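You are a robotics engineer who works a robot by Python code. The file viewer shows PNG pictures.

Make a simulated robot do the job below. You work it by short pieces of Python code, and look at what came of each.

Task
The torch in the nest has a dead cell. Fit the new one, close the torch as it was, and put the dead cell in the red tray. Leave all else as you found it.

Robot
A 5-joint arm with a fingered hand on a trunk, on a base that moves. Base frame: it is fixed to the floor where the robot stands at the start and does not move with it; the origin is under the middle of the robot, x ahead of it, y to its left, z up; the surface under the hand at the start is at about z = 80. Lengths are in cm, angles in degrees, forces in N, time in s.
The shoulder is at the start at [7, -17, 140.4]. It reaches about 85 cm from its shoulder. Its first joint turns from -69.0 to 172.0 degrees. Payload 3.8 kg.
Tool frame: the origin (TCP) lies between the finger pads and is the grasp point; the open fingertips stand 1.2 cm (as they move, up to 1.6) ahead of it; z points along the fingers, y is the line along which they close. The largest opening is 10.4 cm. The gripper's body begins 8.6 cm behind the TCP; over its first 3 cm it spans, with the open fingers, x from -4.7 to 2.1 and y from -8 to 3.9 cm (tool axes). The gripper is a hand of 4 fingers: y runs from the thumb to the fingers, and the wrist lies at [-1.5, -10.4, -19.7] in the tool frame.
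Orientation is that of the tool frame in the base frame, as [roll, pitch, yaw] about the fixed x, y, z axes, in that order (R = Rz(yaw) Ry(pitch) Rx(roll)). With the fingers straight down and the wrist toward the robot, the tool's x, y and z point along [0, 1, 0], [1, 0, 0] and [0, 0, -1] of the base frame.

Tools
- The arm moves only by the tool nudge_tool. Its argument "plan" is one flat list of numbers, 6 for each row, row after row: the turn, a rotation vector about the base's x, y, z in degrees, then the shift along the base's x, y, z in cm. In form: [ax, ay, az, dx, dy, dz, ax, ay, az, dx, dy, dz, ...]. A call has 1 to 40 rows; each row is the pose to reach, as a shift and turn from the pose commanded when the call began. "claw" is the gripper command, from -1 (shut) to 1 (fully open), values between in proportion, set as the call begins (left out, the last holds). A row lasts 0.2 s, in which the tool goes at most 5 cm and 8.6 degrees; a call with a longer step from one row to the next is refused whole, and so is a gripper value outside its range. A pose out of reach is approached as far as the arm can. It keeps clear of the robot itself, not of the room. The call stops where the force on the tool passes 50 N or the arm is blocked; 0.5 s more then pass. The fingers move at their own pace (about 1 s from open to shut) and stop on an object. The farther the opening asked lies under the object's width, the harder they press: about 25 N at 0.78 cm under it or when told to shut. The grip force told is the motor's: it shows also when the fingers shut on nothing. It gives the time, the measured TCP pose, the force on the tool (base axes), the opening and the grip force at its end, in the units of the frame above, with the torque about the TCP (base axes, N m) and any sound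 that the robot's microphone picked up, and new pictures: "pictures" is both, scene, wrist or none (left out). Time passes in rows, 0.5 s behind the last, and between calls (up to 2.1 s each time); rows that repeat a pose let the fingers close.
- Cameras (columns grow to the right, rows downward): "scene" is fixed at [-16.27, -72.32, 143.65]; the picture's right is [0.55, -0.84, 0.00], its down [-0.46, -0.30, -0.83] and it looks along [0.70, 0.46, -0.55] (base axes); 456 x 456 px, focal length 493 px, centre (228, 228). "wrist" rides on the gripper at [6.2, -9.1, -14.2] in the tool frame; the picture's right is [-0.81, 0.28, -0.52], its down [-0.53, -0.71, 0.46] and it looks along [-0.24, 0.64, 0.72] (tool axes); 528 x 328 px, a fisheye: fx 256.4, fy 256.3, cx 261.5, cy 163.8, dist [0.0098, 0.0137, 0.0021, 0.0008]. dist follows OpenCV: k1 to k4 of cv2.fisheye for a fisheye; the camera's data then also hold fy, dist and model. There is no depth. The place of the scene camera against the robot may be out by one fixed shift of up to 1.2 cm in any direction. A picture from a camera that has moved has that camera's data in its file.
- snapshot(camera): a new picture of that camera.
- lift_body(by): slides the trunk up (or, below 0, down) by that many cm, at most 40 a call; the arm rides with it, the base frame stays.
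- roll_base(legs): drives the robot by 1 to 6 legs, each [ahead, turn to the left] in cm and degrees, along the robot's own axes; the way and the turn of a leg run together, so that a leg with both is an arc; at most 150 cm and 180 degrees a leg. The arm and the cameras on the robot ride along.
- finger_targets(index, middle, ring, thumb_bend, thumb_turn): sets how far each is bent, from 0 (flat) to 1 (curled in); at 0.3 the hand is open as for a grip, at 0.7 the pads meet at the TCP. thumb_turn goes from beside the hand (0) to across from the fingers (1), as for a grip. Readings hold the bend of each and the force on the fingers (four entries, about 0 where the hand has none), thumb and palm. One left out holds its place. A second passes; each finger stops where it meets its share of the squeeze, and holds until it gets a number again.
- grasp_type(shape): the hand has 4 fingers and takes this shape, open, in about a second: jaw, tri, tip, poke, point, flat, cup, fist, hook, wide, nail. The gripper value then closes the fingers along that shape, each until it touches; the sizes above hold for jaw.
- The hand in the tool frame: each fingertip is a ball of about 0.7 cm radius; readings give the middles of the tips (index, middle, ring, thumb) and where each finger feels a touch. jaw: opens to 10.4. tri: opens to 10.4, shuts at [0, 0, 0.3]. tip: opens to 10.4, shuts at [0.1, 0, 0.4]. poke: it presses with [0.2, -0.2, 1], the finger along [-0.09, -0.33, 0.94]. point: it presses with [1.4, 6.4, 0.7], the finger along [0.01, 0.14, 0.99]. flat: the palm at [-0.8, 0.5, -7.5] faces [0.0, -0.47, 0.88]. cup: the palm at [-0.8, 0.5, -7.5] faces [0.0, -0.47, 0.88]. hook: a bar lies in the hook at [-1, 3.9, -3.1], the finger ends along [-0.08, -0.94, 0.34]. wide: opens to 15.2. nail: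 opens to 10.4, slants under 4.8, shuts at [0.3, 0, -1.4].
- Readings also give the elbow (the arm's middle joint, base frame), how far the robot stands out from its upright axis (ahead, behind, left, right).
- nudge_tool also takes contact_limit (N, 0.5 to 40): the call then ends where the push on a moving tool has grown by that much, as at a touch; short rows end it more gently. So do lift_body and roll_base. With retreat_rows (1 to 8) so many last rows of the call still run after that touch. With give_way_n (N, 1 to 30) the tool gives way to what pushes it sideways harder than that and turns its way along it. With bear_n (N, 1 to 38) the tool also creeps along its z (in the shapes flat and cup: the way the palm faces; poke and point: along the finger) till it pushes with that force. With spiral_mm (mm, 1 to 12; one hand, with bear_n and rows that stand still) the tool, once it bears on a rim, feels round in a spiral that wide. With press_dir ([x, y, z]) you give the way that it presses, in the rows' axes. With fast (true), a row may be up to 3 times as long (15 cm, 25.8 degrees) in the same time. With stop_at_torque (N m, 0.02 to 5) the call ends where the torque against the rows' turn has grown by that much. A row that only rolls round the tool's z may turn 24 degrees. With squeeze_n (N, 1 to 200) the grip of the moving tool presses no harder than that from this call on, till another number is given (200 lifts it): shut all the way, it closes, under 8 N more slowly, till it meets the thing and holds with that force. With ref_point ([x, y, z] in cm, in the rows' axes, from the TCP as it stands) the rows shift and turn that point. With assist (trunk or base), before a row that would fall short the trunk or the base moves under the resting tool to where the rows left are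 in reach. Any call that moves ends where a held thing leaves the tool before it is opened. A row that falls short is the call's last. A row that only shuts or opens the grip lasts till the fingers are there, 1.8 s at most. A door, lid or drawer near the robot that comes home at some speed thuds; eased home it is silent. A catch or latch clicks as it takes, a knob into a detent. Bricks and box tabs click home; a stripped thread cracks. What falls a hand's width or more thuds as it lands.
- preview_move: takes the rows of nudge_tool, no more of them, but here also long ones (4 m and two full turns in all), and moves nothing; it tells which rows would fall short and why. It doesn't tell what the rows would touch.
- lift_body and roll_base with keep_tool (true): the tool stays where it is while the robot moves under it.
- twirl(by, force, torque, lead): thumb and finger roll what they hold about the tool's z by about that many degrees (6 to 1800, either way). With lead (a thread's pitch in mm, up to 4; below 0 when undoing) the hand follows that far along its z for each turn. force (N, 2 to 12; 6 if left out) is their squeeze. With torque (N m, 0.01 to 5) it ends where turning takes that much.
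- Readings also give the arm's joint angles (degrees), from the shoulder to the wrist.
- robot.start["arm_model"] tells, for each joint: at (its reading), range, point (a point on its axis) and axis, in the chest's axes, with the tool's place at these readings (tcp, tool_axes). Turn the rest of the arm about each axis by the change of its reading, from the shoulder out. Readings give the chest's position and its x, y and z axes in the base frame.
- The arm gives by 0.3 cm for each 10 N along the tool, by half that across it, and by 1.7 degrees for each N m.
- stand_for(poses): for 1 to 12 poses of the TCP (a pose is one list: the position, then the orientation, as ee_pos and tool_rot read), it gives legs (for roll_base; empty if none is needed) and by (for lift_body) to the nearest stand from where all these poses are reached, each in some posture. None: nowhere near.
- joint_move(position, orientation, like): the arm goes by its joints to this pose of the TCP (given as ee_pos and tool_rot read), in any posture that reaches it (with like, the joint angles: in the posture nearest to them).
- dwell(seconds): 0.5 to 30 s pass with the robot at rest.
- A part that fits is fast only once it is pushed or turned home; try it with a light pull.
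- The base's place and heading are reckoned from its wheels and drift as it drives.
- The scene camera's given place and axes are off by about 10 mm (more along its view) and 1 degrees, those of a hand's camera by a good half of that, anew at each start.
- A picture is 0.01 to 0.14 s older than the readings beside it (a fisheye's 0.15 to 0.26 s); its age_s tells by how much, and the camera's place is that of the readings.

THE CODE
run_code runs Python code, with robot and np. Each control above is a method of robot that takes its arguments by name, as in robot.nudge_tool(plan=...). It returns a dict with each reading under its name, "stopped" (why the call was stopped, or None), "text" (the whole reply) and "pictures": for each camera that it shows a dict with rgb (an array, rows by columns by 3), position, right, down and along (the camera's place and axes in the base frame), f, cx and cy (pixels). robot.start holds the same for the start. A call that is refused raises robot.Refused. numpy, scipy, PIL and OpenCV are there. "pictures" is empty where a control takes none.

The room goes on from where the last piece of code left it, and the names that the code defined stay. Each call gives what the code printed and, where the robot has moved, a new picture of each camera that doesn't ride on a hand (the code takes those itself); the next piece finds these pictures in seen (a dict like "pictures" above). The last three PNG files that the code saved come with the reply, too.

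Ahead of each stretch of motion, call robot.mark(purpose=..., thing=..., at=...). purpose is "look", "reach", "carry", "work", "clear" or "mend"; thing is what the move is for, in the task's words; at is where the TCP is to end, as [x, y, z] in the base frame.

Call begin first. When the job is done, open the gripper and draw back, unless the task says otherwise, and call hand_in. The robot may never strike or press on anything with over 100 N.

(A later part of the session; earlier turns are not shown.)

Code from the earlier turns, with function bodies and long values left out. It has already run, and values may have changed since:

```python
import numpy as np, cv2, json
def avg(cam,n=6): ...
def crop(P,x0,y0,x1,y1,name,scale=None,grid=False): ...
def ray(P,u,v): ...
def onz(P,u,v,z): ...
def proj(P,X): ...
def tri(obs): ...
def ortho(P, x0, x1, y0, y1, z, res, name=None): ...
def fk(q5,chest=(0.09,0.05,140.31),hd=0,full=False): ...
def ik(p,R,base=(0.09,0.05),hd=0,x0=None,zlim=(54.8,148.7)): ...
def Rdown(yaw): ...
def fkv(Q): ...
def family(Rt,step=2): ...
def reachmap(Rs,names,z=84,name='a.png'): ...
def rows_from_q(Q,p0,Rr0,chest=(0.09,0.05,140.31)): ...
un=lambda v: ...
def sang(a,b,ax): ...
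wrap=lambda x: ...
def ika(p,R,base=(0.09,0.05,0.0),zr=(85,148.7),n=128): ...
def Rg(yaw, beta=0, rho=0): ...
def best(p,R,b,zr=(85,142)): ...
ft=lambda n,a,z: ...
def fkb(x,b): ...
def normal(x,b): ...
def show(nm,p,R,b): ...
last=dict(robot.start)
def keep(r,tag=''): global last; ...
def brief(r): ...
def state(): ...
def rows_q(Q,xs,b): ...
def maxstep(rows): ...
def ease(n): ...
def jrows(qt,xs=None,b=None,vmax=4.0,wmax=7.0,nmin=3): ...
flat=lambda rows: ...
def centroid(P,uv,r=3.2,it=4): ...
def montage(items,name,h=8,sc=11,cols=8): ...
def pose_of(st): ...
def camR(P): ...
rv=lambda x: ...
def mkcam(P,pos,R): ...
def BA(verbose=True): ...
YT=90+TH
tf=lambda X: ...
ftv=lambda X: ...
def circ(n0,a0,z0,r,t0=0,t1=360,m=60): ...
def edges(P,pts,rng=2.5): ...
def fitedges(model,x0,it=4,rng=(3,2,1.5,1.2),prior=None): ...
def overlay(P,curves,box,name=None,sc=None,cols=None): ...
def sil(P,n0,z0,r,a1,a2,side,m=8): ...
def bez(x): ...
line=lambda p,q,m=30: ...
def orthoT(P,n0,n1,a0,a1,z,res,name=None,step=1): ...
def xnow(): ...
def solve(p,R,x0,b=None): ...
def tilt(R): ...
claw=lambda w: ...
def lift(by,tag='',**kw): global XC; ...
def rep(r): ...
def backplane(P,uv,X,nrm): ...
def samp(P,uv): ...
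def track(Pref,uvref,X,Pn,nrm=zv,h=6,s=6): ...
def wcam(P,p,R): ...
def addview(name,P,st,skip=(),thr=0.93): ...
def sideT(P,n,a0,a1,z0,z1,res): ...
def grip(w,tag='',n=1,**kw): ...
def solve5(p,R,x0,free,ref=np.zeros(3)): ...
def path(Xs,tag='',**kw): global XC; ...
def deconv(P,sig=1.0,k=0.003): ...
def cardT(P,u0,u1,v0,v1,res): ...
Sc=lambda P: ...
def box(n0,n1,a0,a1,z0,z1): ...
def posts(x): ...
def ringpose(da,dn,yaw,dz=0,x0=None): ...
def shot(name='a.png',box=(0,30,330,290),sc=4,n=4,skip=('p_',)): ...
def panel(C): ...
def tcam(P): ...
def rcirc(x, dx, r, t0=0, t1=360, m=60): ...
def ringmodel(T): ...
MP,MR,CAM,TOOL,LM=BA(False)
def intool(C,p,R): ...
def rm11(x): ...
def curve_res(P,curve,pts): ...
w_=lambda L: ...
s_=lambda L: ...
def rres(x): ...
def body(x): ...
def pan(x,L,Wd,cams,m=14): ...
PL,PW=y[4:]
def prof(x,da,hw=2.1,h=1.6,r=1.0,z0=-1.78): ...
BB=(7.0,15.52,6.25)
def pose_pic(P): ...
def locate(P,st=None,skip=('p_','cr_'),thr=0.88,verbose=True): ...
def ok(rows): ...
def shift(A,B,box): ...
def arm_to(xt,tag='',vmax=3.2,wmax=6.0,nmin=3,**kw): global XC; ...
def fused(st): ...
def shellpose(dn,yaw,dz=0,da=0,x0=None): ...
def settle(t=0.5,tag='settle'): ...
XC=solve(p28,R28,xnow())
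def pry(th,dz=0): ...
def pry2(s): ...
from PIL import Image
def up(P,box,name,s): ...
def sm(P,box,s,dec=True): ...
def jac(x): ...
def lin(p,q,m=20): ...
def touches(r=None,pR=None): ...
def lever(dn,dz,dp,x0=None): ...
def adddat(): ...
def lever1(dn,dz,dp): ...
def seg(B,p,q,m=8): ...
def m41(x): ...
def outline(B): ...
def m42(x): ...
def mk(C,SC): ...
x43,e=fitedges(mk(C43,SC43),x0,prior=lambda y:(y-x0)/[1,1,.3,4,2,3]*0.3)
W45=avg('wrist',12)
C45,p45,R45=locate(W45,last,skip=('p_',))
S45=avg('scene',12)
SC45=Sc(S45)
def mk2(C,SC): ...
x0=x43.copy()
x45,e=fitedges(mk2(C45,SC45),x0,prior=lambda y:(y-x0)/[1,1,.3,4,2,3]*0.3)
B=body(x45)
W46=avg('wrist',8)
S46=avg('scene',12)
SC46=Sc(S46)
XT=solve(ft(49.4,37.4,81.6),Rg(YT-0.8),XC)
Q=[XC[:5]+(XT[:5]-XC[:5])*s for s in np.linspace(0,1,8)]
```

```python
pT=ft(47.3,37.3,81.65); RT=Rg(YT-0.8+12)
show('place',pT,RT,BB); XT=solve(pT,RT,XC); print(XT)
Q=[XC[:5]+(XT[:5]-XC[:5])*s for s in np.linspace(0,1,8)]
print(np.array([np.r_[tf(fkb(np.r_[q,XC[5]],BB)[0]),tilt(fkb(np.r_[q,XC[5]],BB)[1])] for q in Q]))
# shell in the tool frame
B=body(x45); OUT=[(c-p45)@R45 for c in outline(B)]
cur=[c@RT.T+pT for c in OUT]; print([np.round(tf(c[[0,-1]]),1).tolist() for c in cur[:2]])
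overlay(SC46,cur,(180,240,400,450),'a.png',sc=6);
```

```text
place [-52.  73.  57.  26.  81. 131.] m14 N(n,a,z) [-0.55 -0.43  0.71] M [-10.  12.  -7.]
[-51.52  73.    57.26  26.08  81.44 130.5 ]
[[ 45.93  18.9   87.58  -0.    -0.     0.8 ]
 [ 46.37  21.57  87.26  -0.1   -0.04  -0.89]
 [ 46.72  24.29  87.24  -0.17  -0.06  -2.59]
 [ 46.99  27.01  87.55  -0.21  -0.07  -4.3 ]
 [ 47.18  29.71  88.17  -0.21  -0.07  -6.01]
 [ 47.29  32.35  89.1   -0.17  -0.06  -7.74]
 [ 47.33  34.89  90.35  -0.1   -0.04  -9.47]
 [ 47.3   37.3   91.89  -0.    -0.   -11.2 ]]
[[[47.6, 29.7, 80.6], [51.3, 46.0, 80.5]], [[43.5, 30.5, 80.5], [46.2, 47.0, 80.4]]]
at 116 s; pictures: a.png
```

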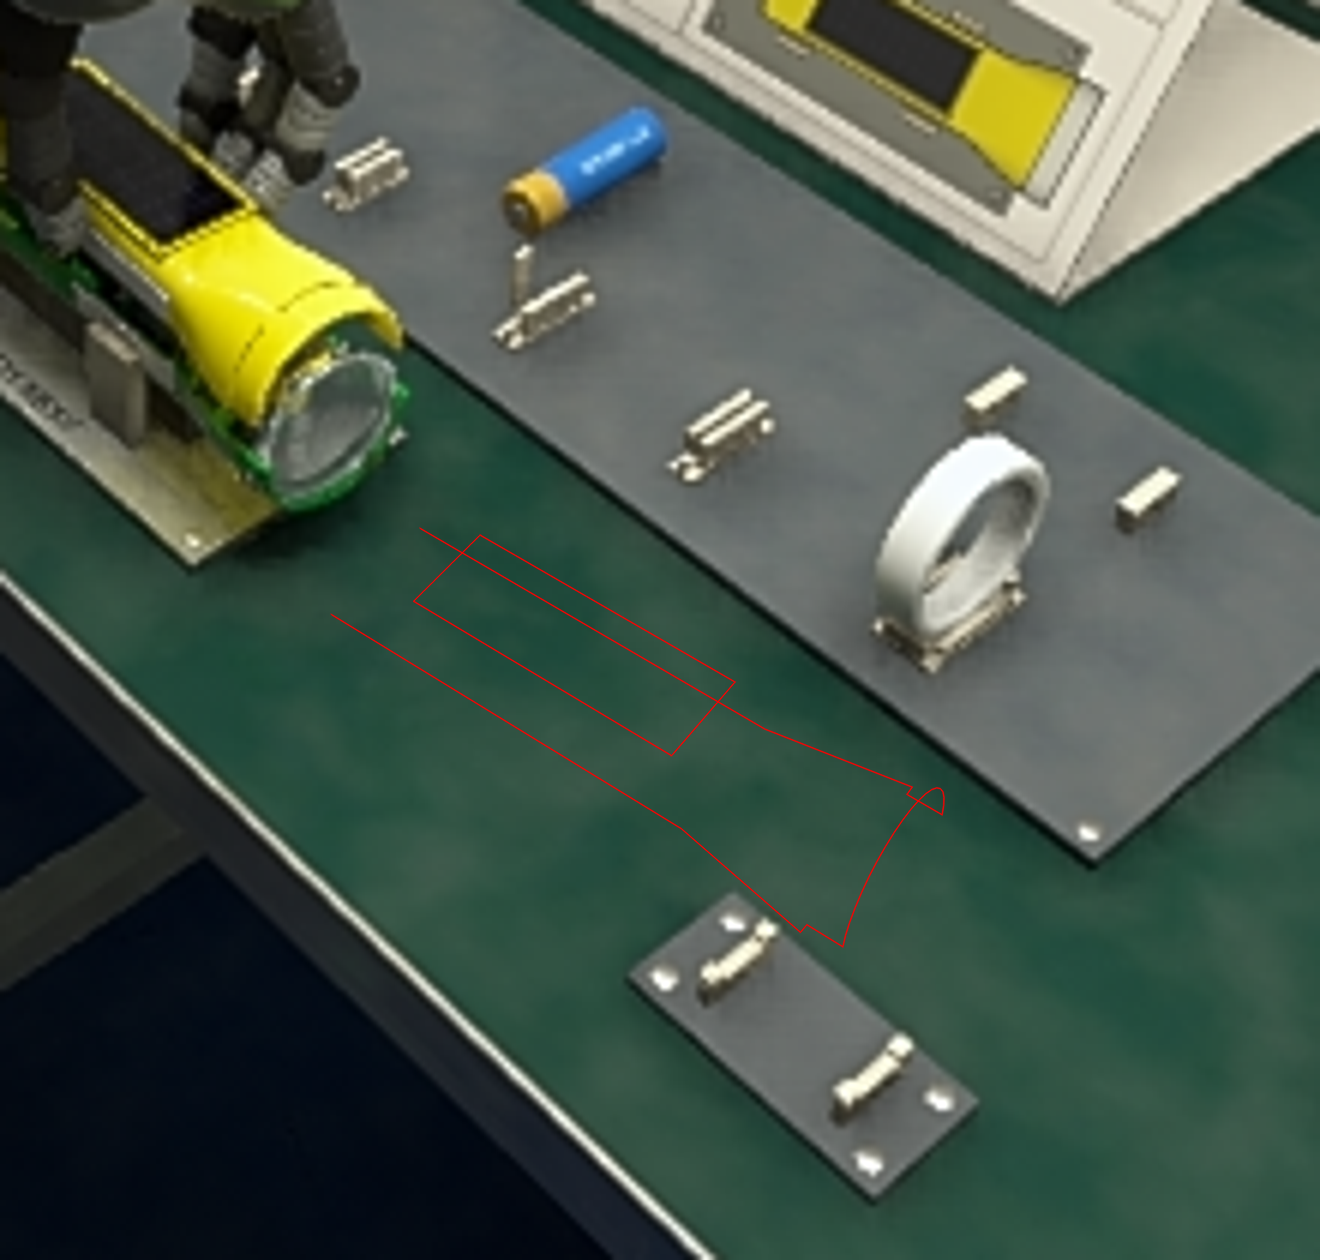

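```python
pT=ft(47.7,37.2,81.6); XT=solve(pT,RT,XC)
robot.mark(purpose='carry',thing='upper shell',at=[float(v) for v in pT])
r=lift(3.0,'lift shell')
r=arm_to(XT,'carry shell')
W47=avg('wrist',8); S47=avg('scene',24); SC47=Sc(S47); touches()
Image.fromarray(sm(S47,(160,245,270,340),12)).save('b.png'); up(W47,(0,0,528,328),'a.png',3)
```

```text
[lift shell] t=116.8 stop=None cmd [45.93 18.9  90.58] [-0.  -0.   0.8] meas [45.87 19.   90.76] [ 0.19 -0.19  0.65] F(n,a,z) [-1.16  0.32  0.  ] T [-0.01 -0.02  0.  ] w 3.29 gf 7.7 chest 143.94
     tips [[0.59, 2.19, 0.38], [-1.06, 2.06, 0.48], [-2.74, 2.07, -0.03], [0.17, -2.89, 0.28]] ff [4.4, 2.9, 0.9, 0.0, 8.2, 0.0] {'touch': [[0.64, 1.54, 0.42], [-1.03, 1.67, 0.45], [-2.75, 1.47, 0.1], [-0.01, -2.41, 0.31]]}
preview ok for dz [-0.25, 0, 0.25]
[carry shell] t=119.5 stop=None cmd [47.7  37.2  95.15] [  0.    0.  -11.2] meas [47.58 37.27 95.28] [  0.18  -0.11 -11.27] F(n,a,z) [ 0.7  -0.09 -0.3 ] T [0.02 0.03 0.  ] w 3.24 gf 7.9 chest 143.94
     tips [[0.59, 2.19, 0.38], [-1.06, 2.06, 0.48], [-2.75, 2.07, 0.09], [-0.08, -2.9, 0.3]] ff [4.3, 2.9, 1.1, 0.0, 8.4, 0.0] {'touch': [[0.54, 1.56, 0.42], [-1.09, 1.66, 0.53], [-2.66, 1.5, 0.13], [0.01, -2.41, 0.3]], "joints allow a turn about the tool's z of": [0.0, 0.0]}
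    I   4.3 N tip [49.61 36.27 94.89] off [-0.61  0.17 -0.04]
    M   2.9 N tip [49.81 37.91 94.8 ] off [-0.39  0.11 -0.05]
    R   1.1 N tip [50.15 39.57 95.19] off [-0.58  0.02 -0.04]
    T   8.4 N tip [44.75 37.92 94.99] off [ 0.46 -0.18 -0.  ]
at 119 s; pictures: scene, b.png, a.png
```

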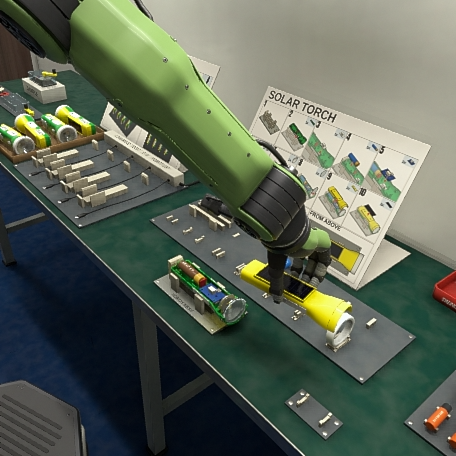

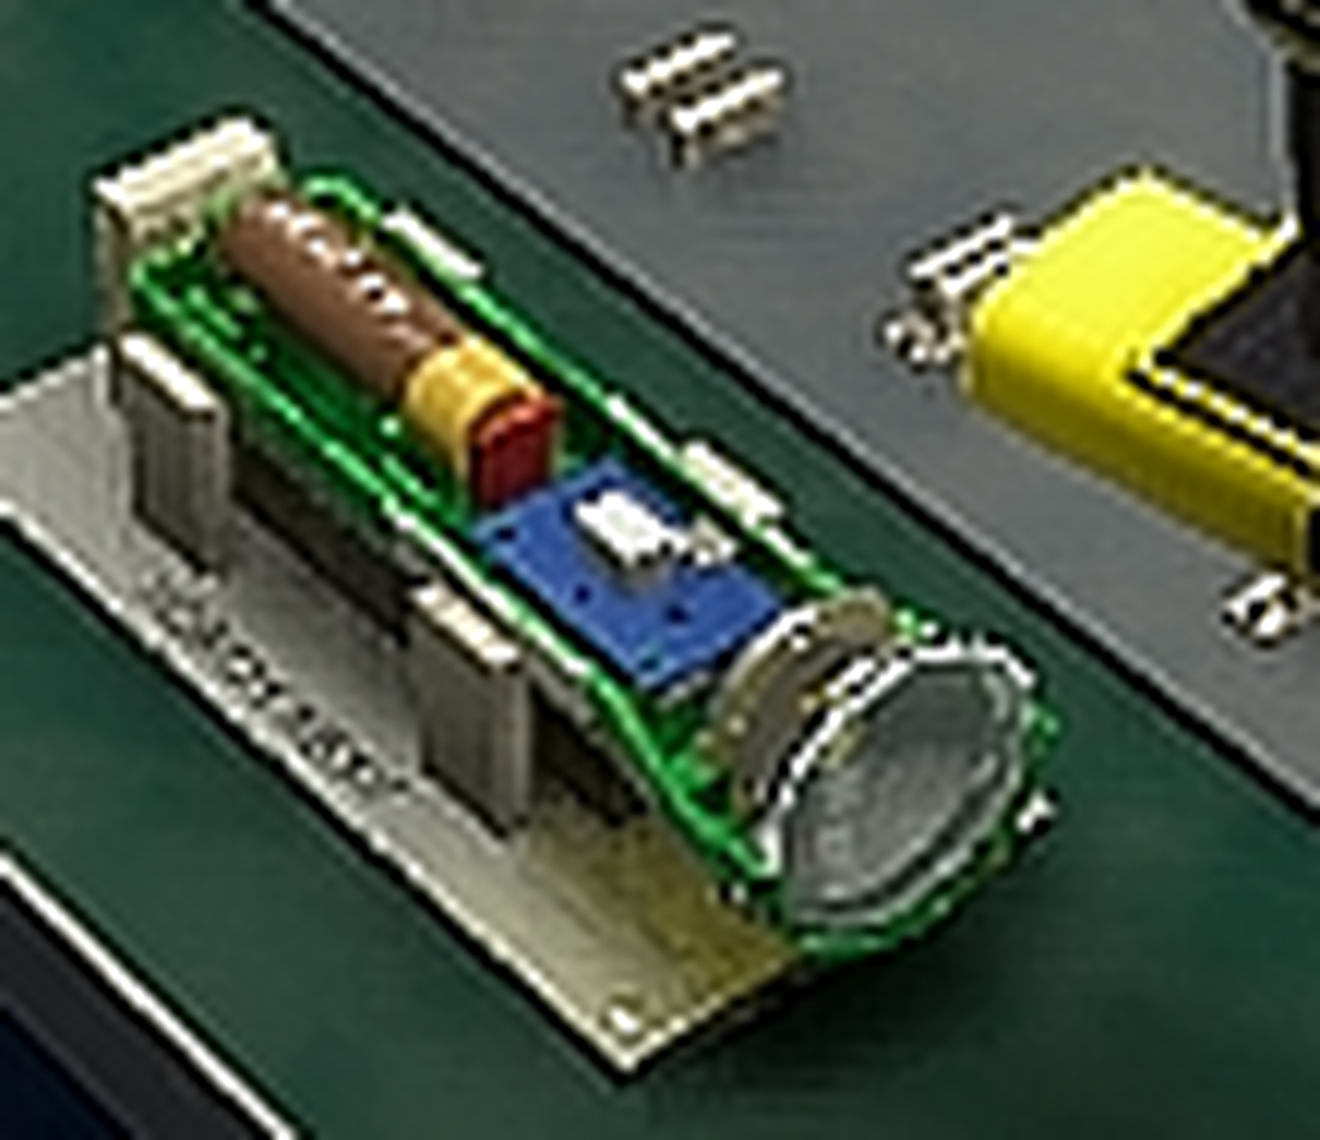

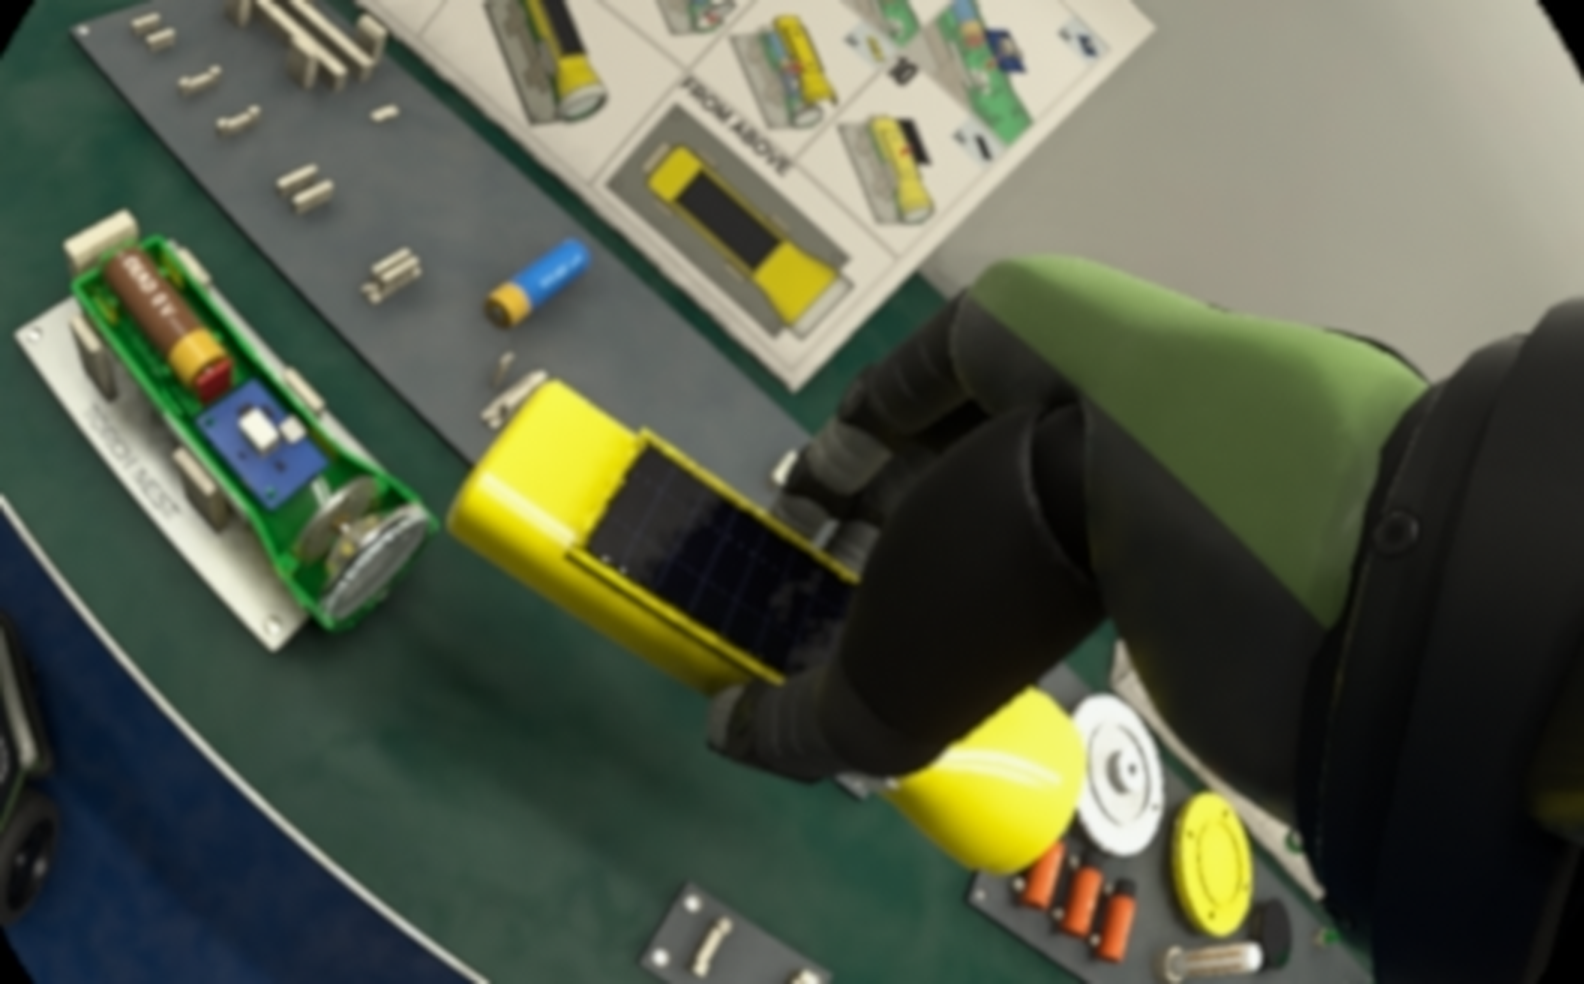

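```python
W47=avg('wrist',24); C47,p47,R47=locate(W47,last,skip=('p_',))
r=lift(-12.9,'lower shell')
print(tf(fused(r)[0]))
S48=avg('scene',8); Image.fromarray(sm(S48,(220,300,380,440),8)).save('b.png'); W48=avg('wrist',8); up(W48,(0,0,528,328),'a.png',3); touches()
```

```text
locate 17 pts med 0.20 bad [('mc_nr', np.float64(0.9))] [47.74 37.35 95.19] [  0.09  -0.03 -11.37] | reading [47.64 37.27 95.19] [  0.08  -0.08 -11.36]
[lower shell] t=121.5 stop=None cmd [47.7  37.2  82.25] [  0.    0.  -11.2] meas [47.59 37.33 82.43] [  0.09  -0.14 -11.24] F(n,a,z) [0.85 0.07 0.7 ] T [-0.01  0.   -0.01] w 3.14 gf 7.8 chest 131.0
     tips [[0.57, 2.11, 0.5], [-1.06, 2.06, 0.48], [-2.72, 2.14, -0.02], [0.06, -2.93, 0.31]] ff [4.6, 2.8, 1.4, 0.0, 8.6, 0.0] {'touch': [[0.61, 1.79, 0.52], [-1.12, 1.61, 0.52], [-2.68, 1.53, 0.09], [0.12, -2.4, 0.4]]}
[47.59 37.33 82.43]
    I   4.6 N tip [49.54 36.36 81.92] off [-0.32  0.02 -0.02]
    M   2.8 N tip [49.81 37.96 81.95] off [-0.43  0.15 -0.04]
    R   1.4 N tip [50.22 39.58 82.45] off [-0.61  0.08 -0.11]
    T   8.6 N tip [44.7  37.84 82.12] off [ 0.51 -0.16 -0.09]
at 122 s; pictures: scene, b.png, a.png
```

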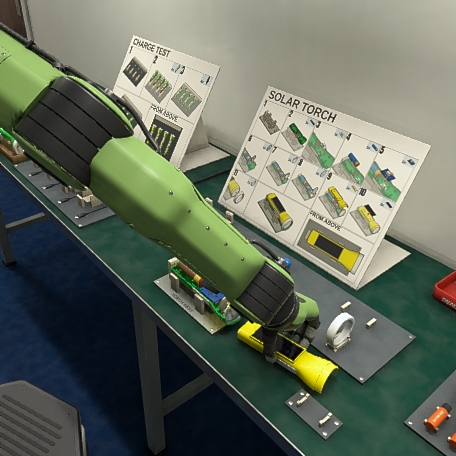

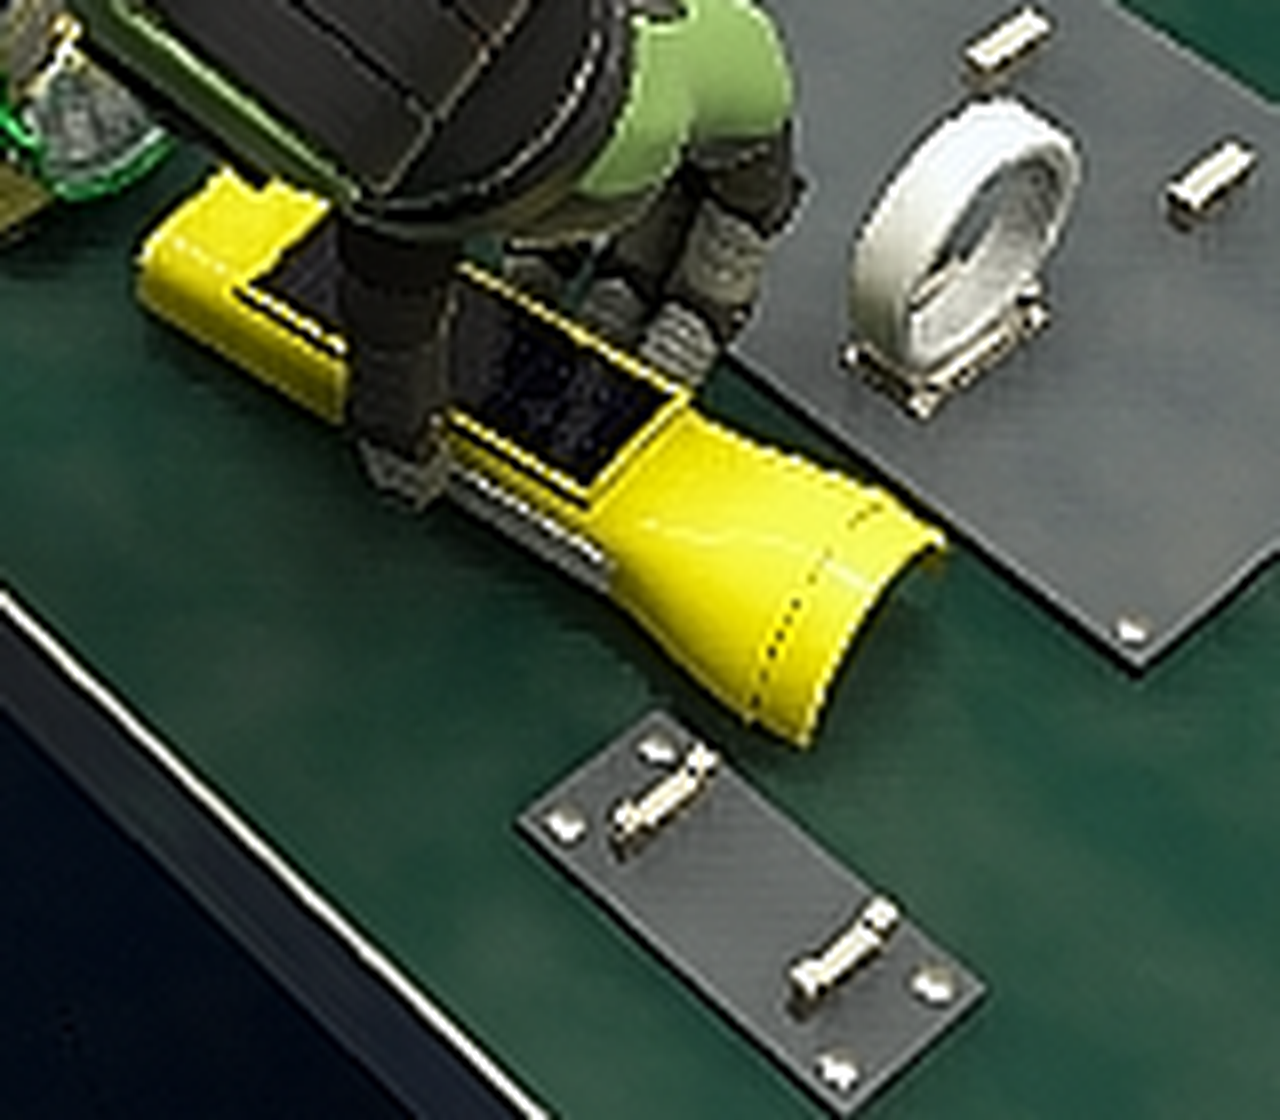

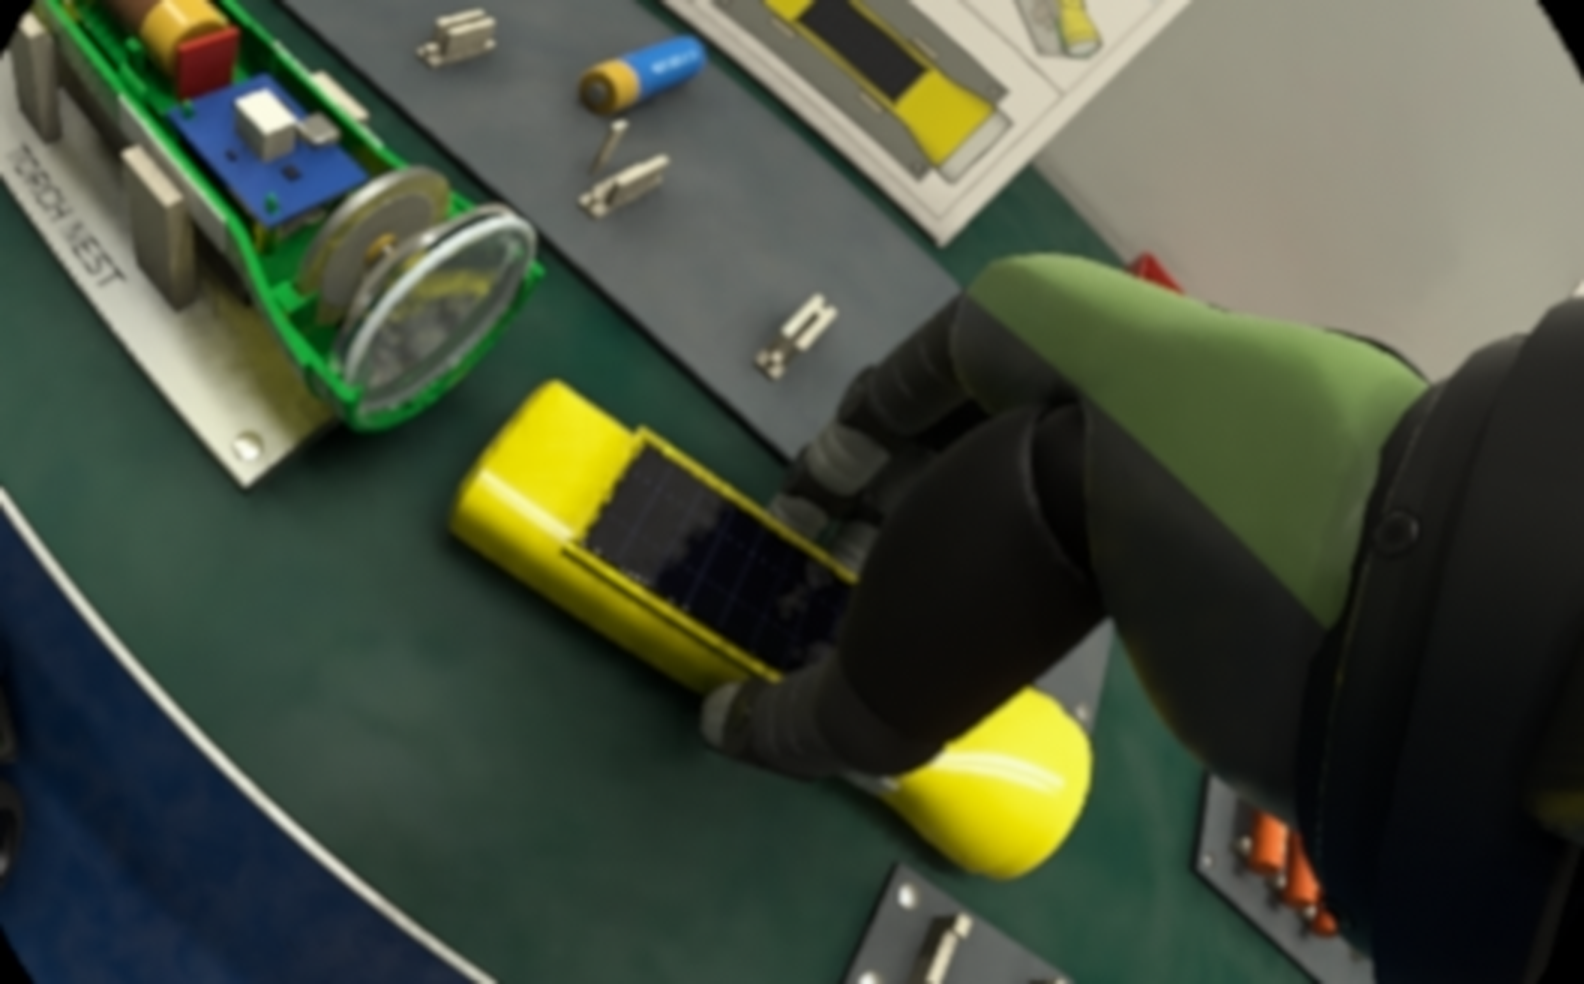

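```python
r=lift(-1.15,'set shell',contact_limit=4.0); touches(); print(r['text'][:200])
```

```text
[set shell] t=123.1 stop=the force on the tool changed by as much as was asked; the commanded pose is now the measured one cmd [47.7  37.2  82.25] [  0.    0.  -11.2] meas [47.77 37.3  81.28] [  0.09  -0.14 -11.24] F(n,a,z) [-0.02  0.32  0.3 ] T [0.02 0.03 0.02] w 3.28 gf 8.2 chest 129.98
     tips [[0.62, 2.1, 0.36], [-1.06, 2.06, 0.48], [-2.7, 2.12, 0.07], [-0.03, -2.95, 0.35]] ff [5.4, 2.6, 1.4, 0.1, 8.4, 0.0] {'touch': [[0.73, 1.65, 0.62], [-1.13, 1.6, 0.52], [-2.73, 1.58, 0.06], [-0.01, -2.41, 0.33]]}
    I   5.4 N tip [49.71 36.28 80.92] off [-0.46 -0.02 -0.26]
    M   2.6 N tip [50.   37.94 80.8 ] off [-0.44  0.16 -0.04]
    R   1.4 N tip [50.37 39.53 81.21] off [-0.52  0.13  0.01]
    T   8.4 N tip [44.88 37.9  80.94] off [ 0.53 -0.12  0.02]
t: 123.1
ee_pos: [36.0, -48.8, 81.18]
tool_rot: [-179.9, 0.1, 85.6]
wrist_force: [-0.1, -0.3, 0.3]
torque: [0.01, -0.03, 0.02]
grip_width: 3.28
grip_force: 8.2
shape: jaw
bend: [0.59, 0.59, 0.6, 0.55,
at 123 s; pictures: scene
```

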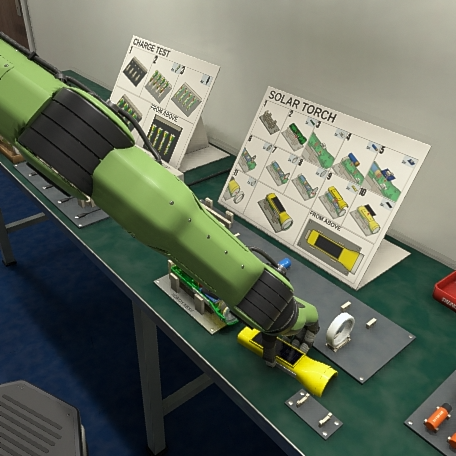

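```python
XC=solve(*fused(last),xnow()); XSH=XC.copy(); print(XC)
W49=avg('wrist',16); C49,p49,R49=locate(W49,last,skip=('p_',))
robot.mark(purpose='clear',thing='upper shell',at=[float(v) for v in ft(47.7,37.3,91.0)])
r=grip(5.3,'release shell')
W50=avg('wrist',24); C50,p50,R50=locate(W50,last,skip=('p_',)); S50=avg('scene',12); SC50=Sc(S50)
x0=np.array([47.2,36.6,81.88,11.5,0,0])
x50,e=fitedges(mk2(C50,SC50),x0,prior=lambda y:(y-x0)/[1,1,.3,4,2,3]*0.3); print(x50,e)
B=body(x50); overlay(deconv(C50,0.8,0.01),outline(B),(110,110,400,310),'a.png',sc=5)
up(deconv(C50,0.8,0.01),(0,0,200,160),'b.png',7); up(deconv(C47,0.8,0.01),(0,60,170,230),'c.png',8)
```

```text
[-51.71  73.78  57.41  25.88  82.13 129.77]
locate 7 pts med 0.16 bad [('card_br', np.float64(2.0))] [47.7  37.33 81.26] [  0.08  -0.1  -11.35] | reading [47.86 37.33 81.28] [  0.04  -0.13 -11.33]
[release shell] t=124.5 stop=None cmd [47.77 37.3  81.28] [  0.09  -0.14 -11.24] meas [47.76 37.29 81.26] [  0.09  -0.14 -11.24] F(n,a,z) [-0.41  0.01 -0.3 ] T [-0.05 -0.02  0.  ] w 5.38 gf 0.1 chest 129.98
     tips [[0.59, 3.4, 0.41], [-1.12, 3.4, 0.44], [-2.88, 3.48, 0.13], [0.09, -3.53, 0.31]] ff [0.0, 0.1, 0.1, 0.1, 0.0, 0.0] {'mean force': [-0.25, -0.06, 0.84], "joints allow a turn about the tool's z of": [0.0, 0.0]}
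locate 7 pts med 0.15 bad [('card_br', np.float64(2.1))] [47.66 37.32 81.24] [  0.04  -0.13 -11.32] | reading [47.85 37.34 81.26] [  0.05  -0.14 -11.31]
[47.09 36.68 82.1  11.61  1.04  7.09] 0.3306832541247843
at 125 s; pictures: scene, a.png, b.png, c.png
```

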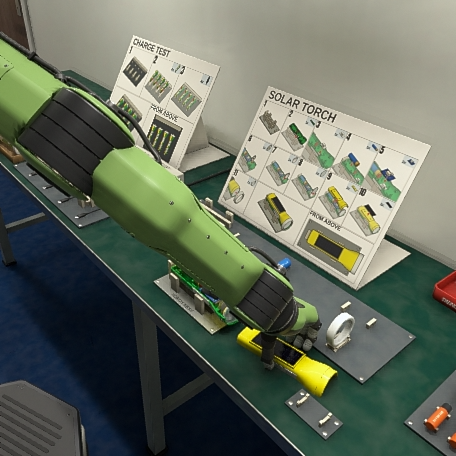

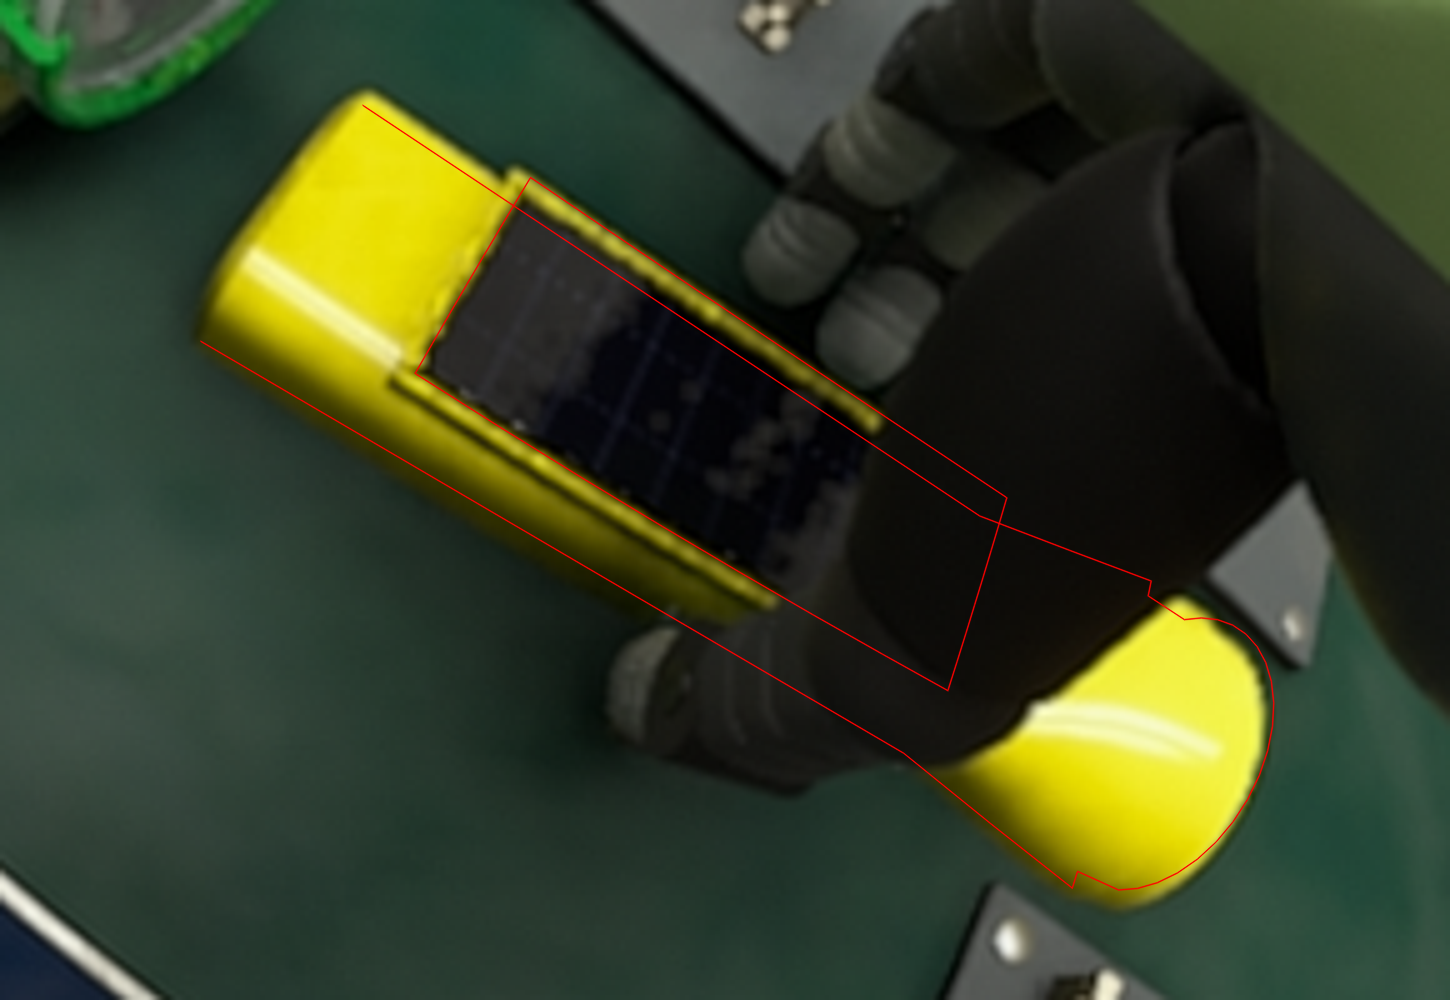

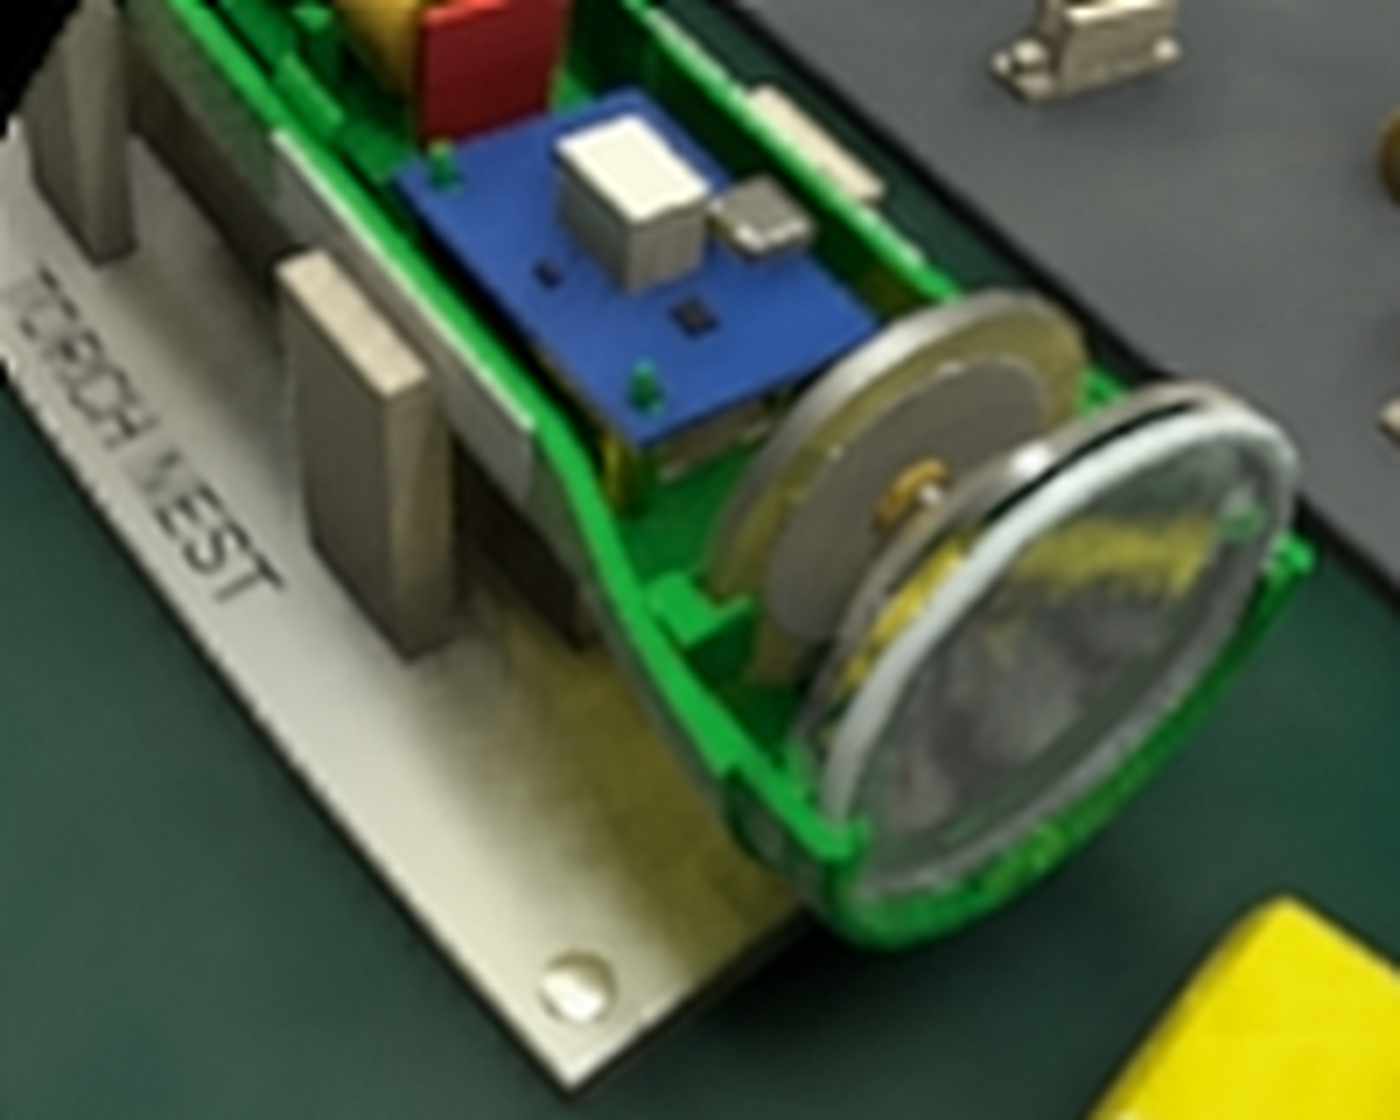

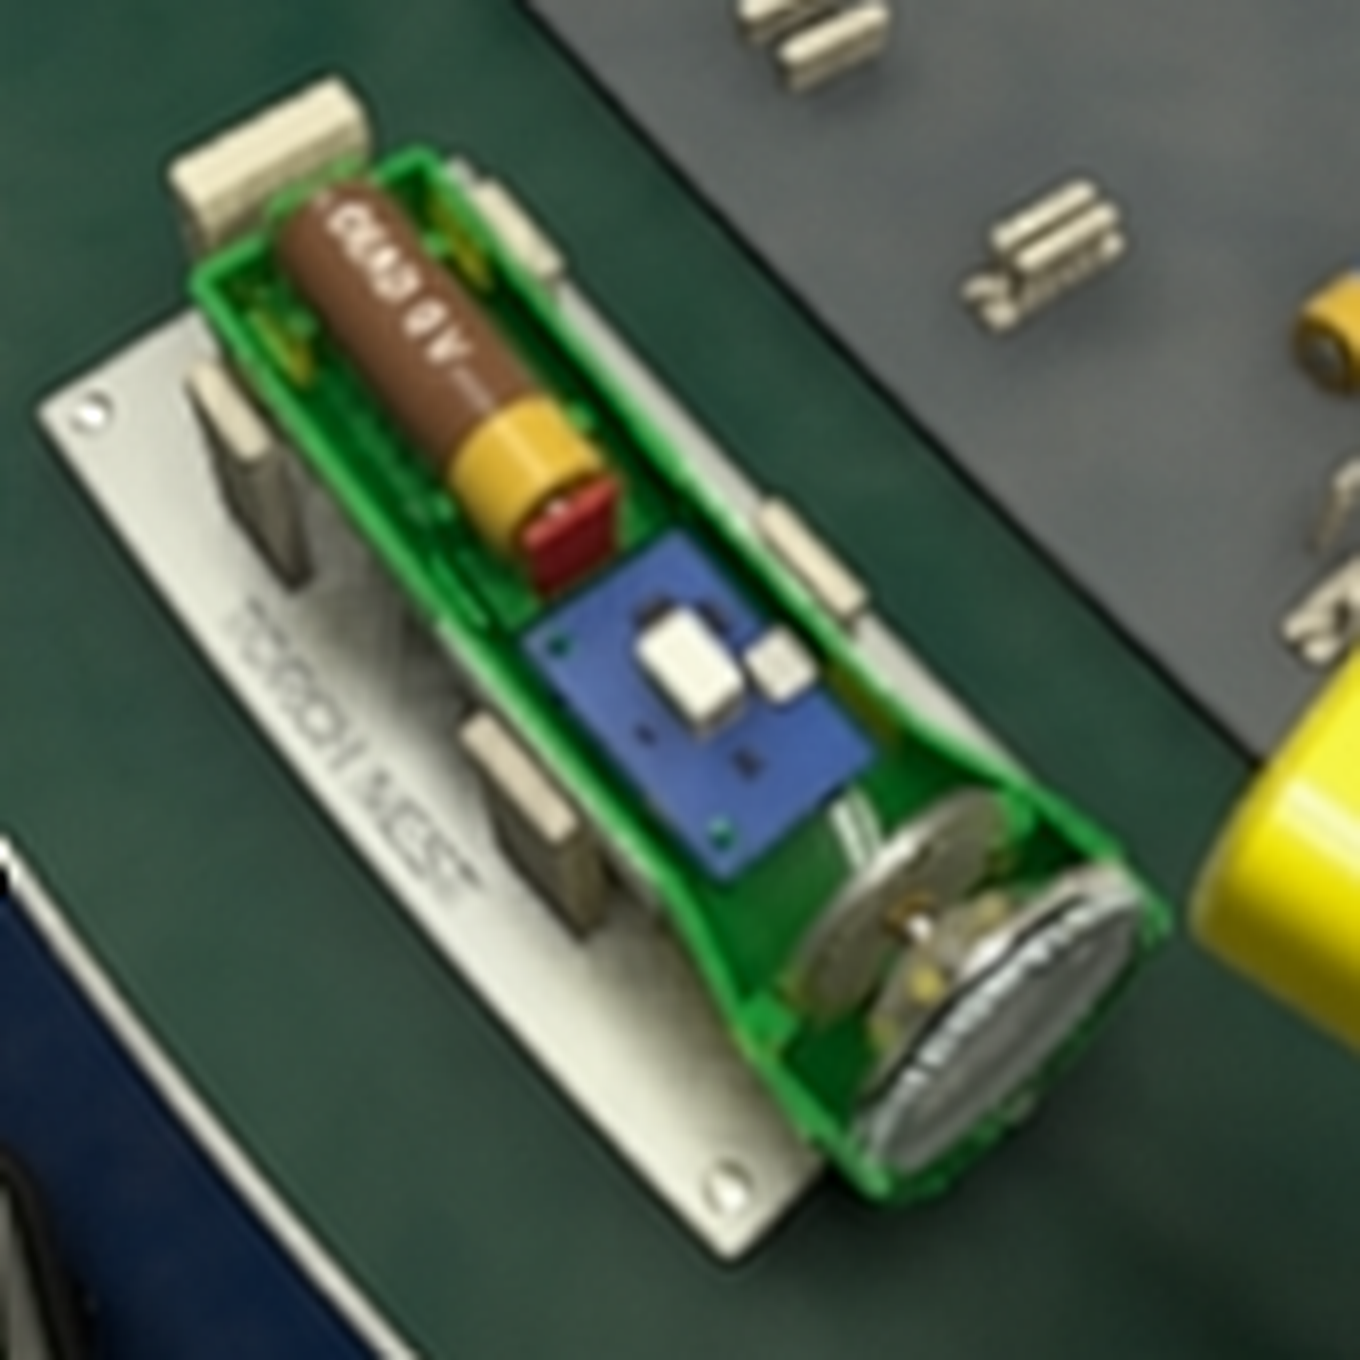

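```python
def cylsil(C,p,d,r,t0,t1,m=10):
    d=d/np.linalg.norm(d); w=C['position']-p; w=w-d*(w@d); D=np.linalg.norm(w); u=w/D; v=np.cross(d,u); c=r/D; s=np.sqrt(1-c*c)
    return [p+np.outer(np.linspace(t0,t1,m),d)+r*(u*c+k*v*s) for k in(1,-1)]
def cylarc(C,p,d,r,t,half=70,m=9,off=0):
    d=d/np.linalg.norm(d); w=C['position']-p; w=w-d*(w@d); u=w/np.linalg.norm(w); v=np.cross(d,u); A=np.radians(off+np.linspace(-half,half,m))
    return p+t*d+r*(np.outer(np.cos(A),u)+np.outer(np.sin(A),v))
def cellax(x): return ft(*x[:3]),ftv([np.sin(np.radians(x[3])),np.cos(np.radians(x[3])),np.tan(np.radians(x[4]))])
def celldraw(C,x,r=0.9,L=6.5,tb=1.75):
    p,d=cellax(x); return cylsil(C,p,d,r,-L/2,L/2)+[cylarc(C,p,d,r,-L/2,90,20),cylarc(C,p,d,r,tb,90,20),cylarc(C,p,d,r,L/2,180,30)]
def rim(n0,a0,z=84.64,yaw=0):
    B=body([n0,a0,z+1.78,yaw,0,0]); hw=lambda a:np.interp(a,[-6.6,5.0,9.05,9.06,10.1],[2.1,2.1,2.9,2.6,2.6]); A=np.r_[-6.6,0,5,7,9.05,9.06,10.1]
    return [B(np.c_[s*hw(A),A,np.full(len(A),-1.78)]) for s in(1,-1)]+[B([[-2.1,-6.6,-1.78],[2.1,-6.6,-1.78]])]
xc=np.array([45.68,15.3,84.9,0,0])
D47=deconv(C47,0.8,0.01)
overlay(D47,celldraw(C47,xc)+rim(45.68,18.25),(10,65,160,220),'a.png',sc=9)
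overlay(deconv(SC47,0.6,0.02),celldraw(SC47,xc)+rim(45.68,18.25),(162,250,255,328),'b.png',sc=15)
overlay(deconv(C50,0.8,0.01),celldraw(C50,xc)+rim(45.68,18.25),(0,0,200,160),'c.png',sc=7);
```

```text
at 125 s; pictures: a.png, b.png, c.png
```

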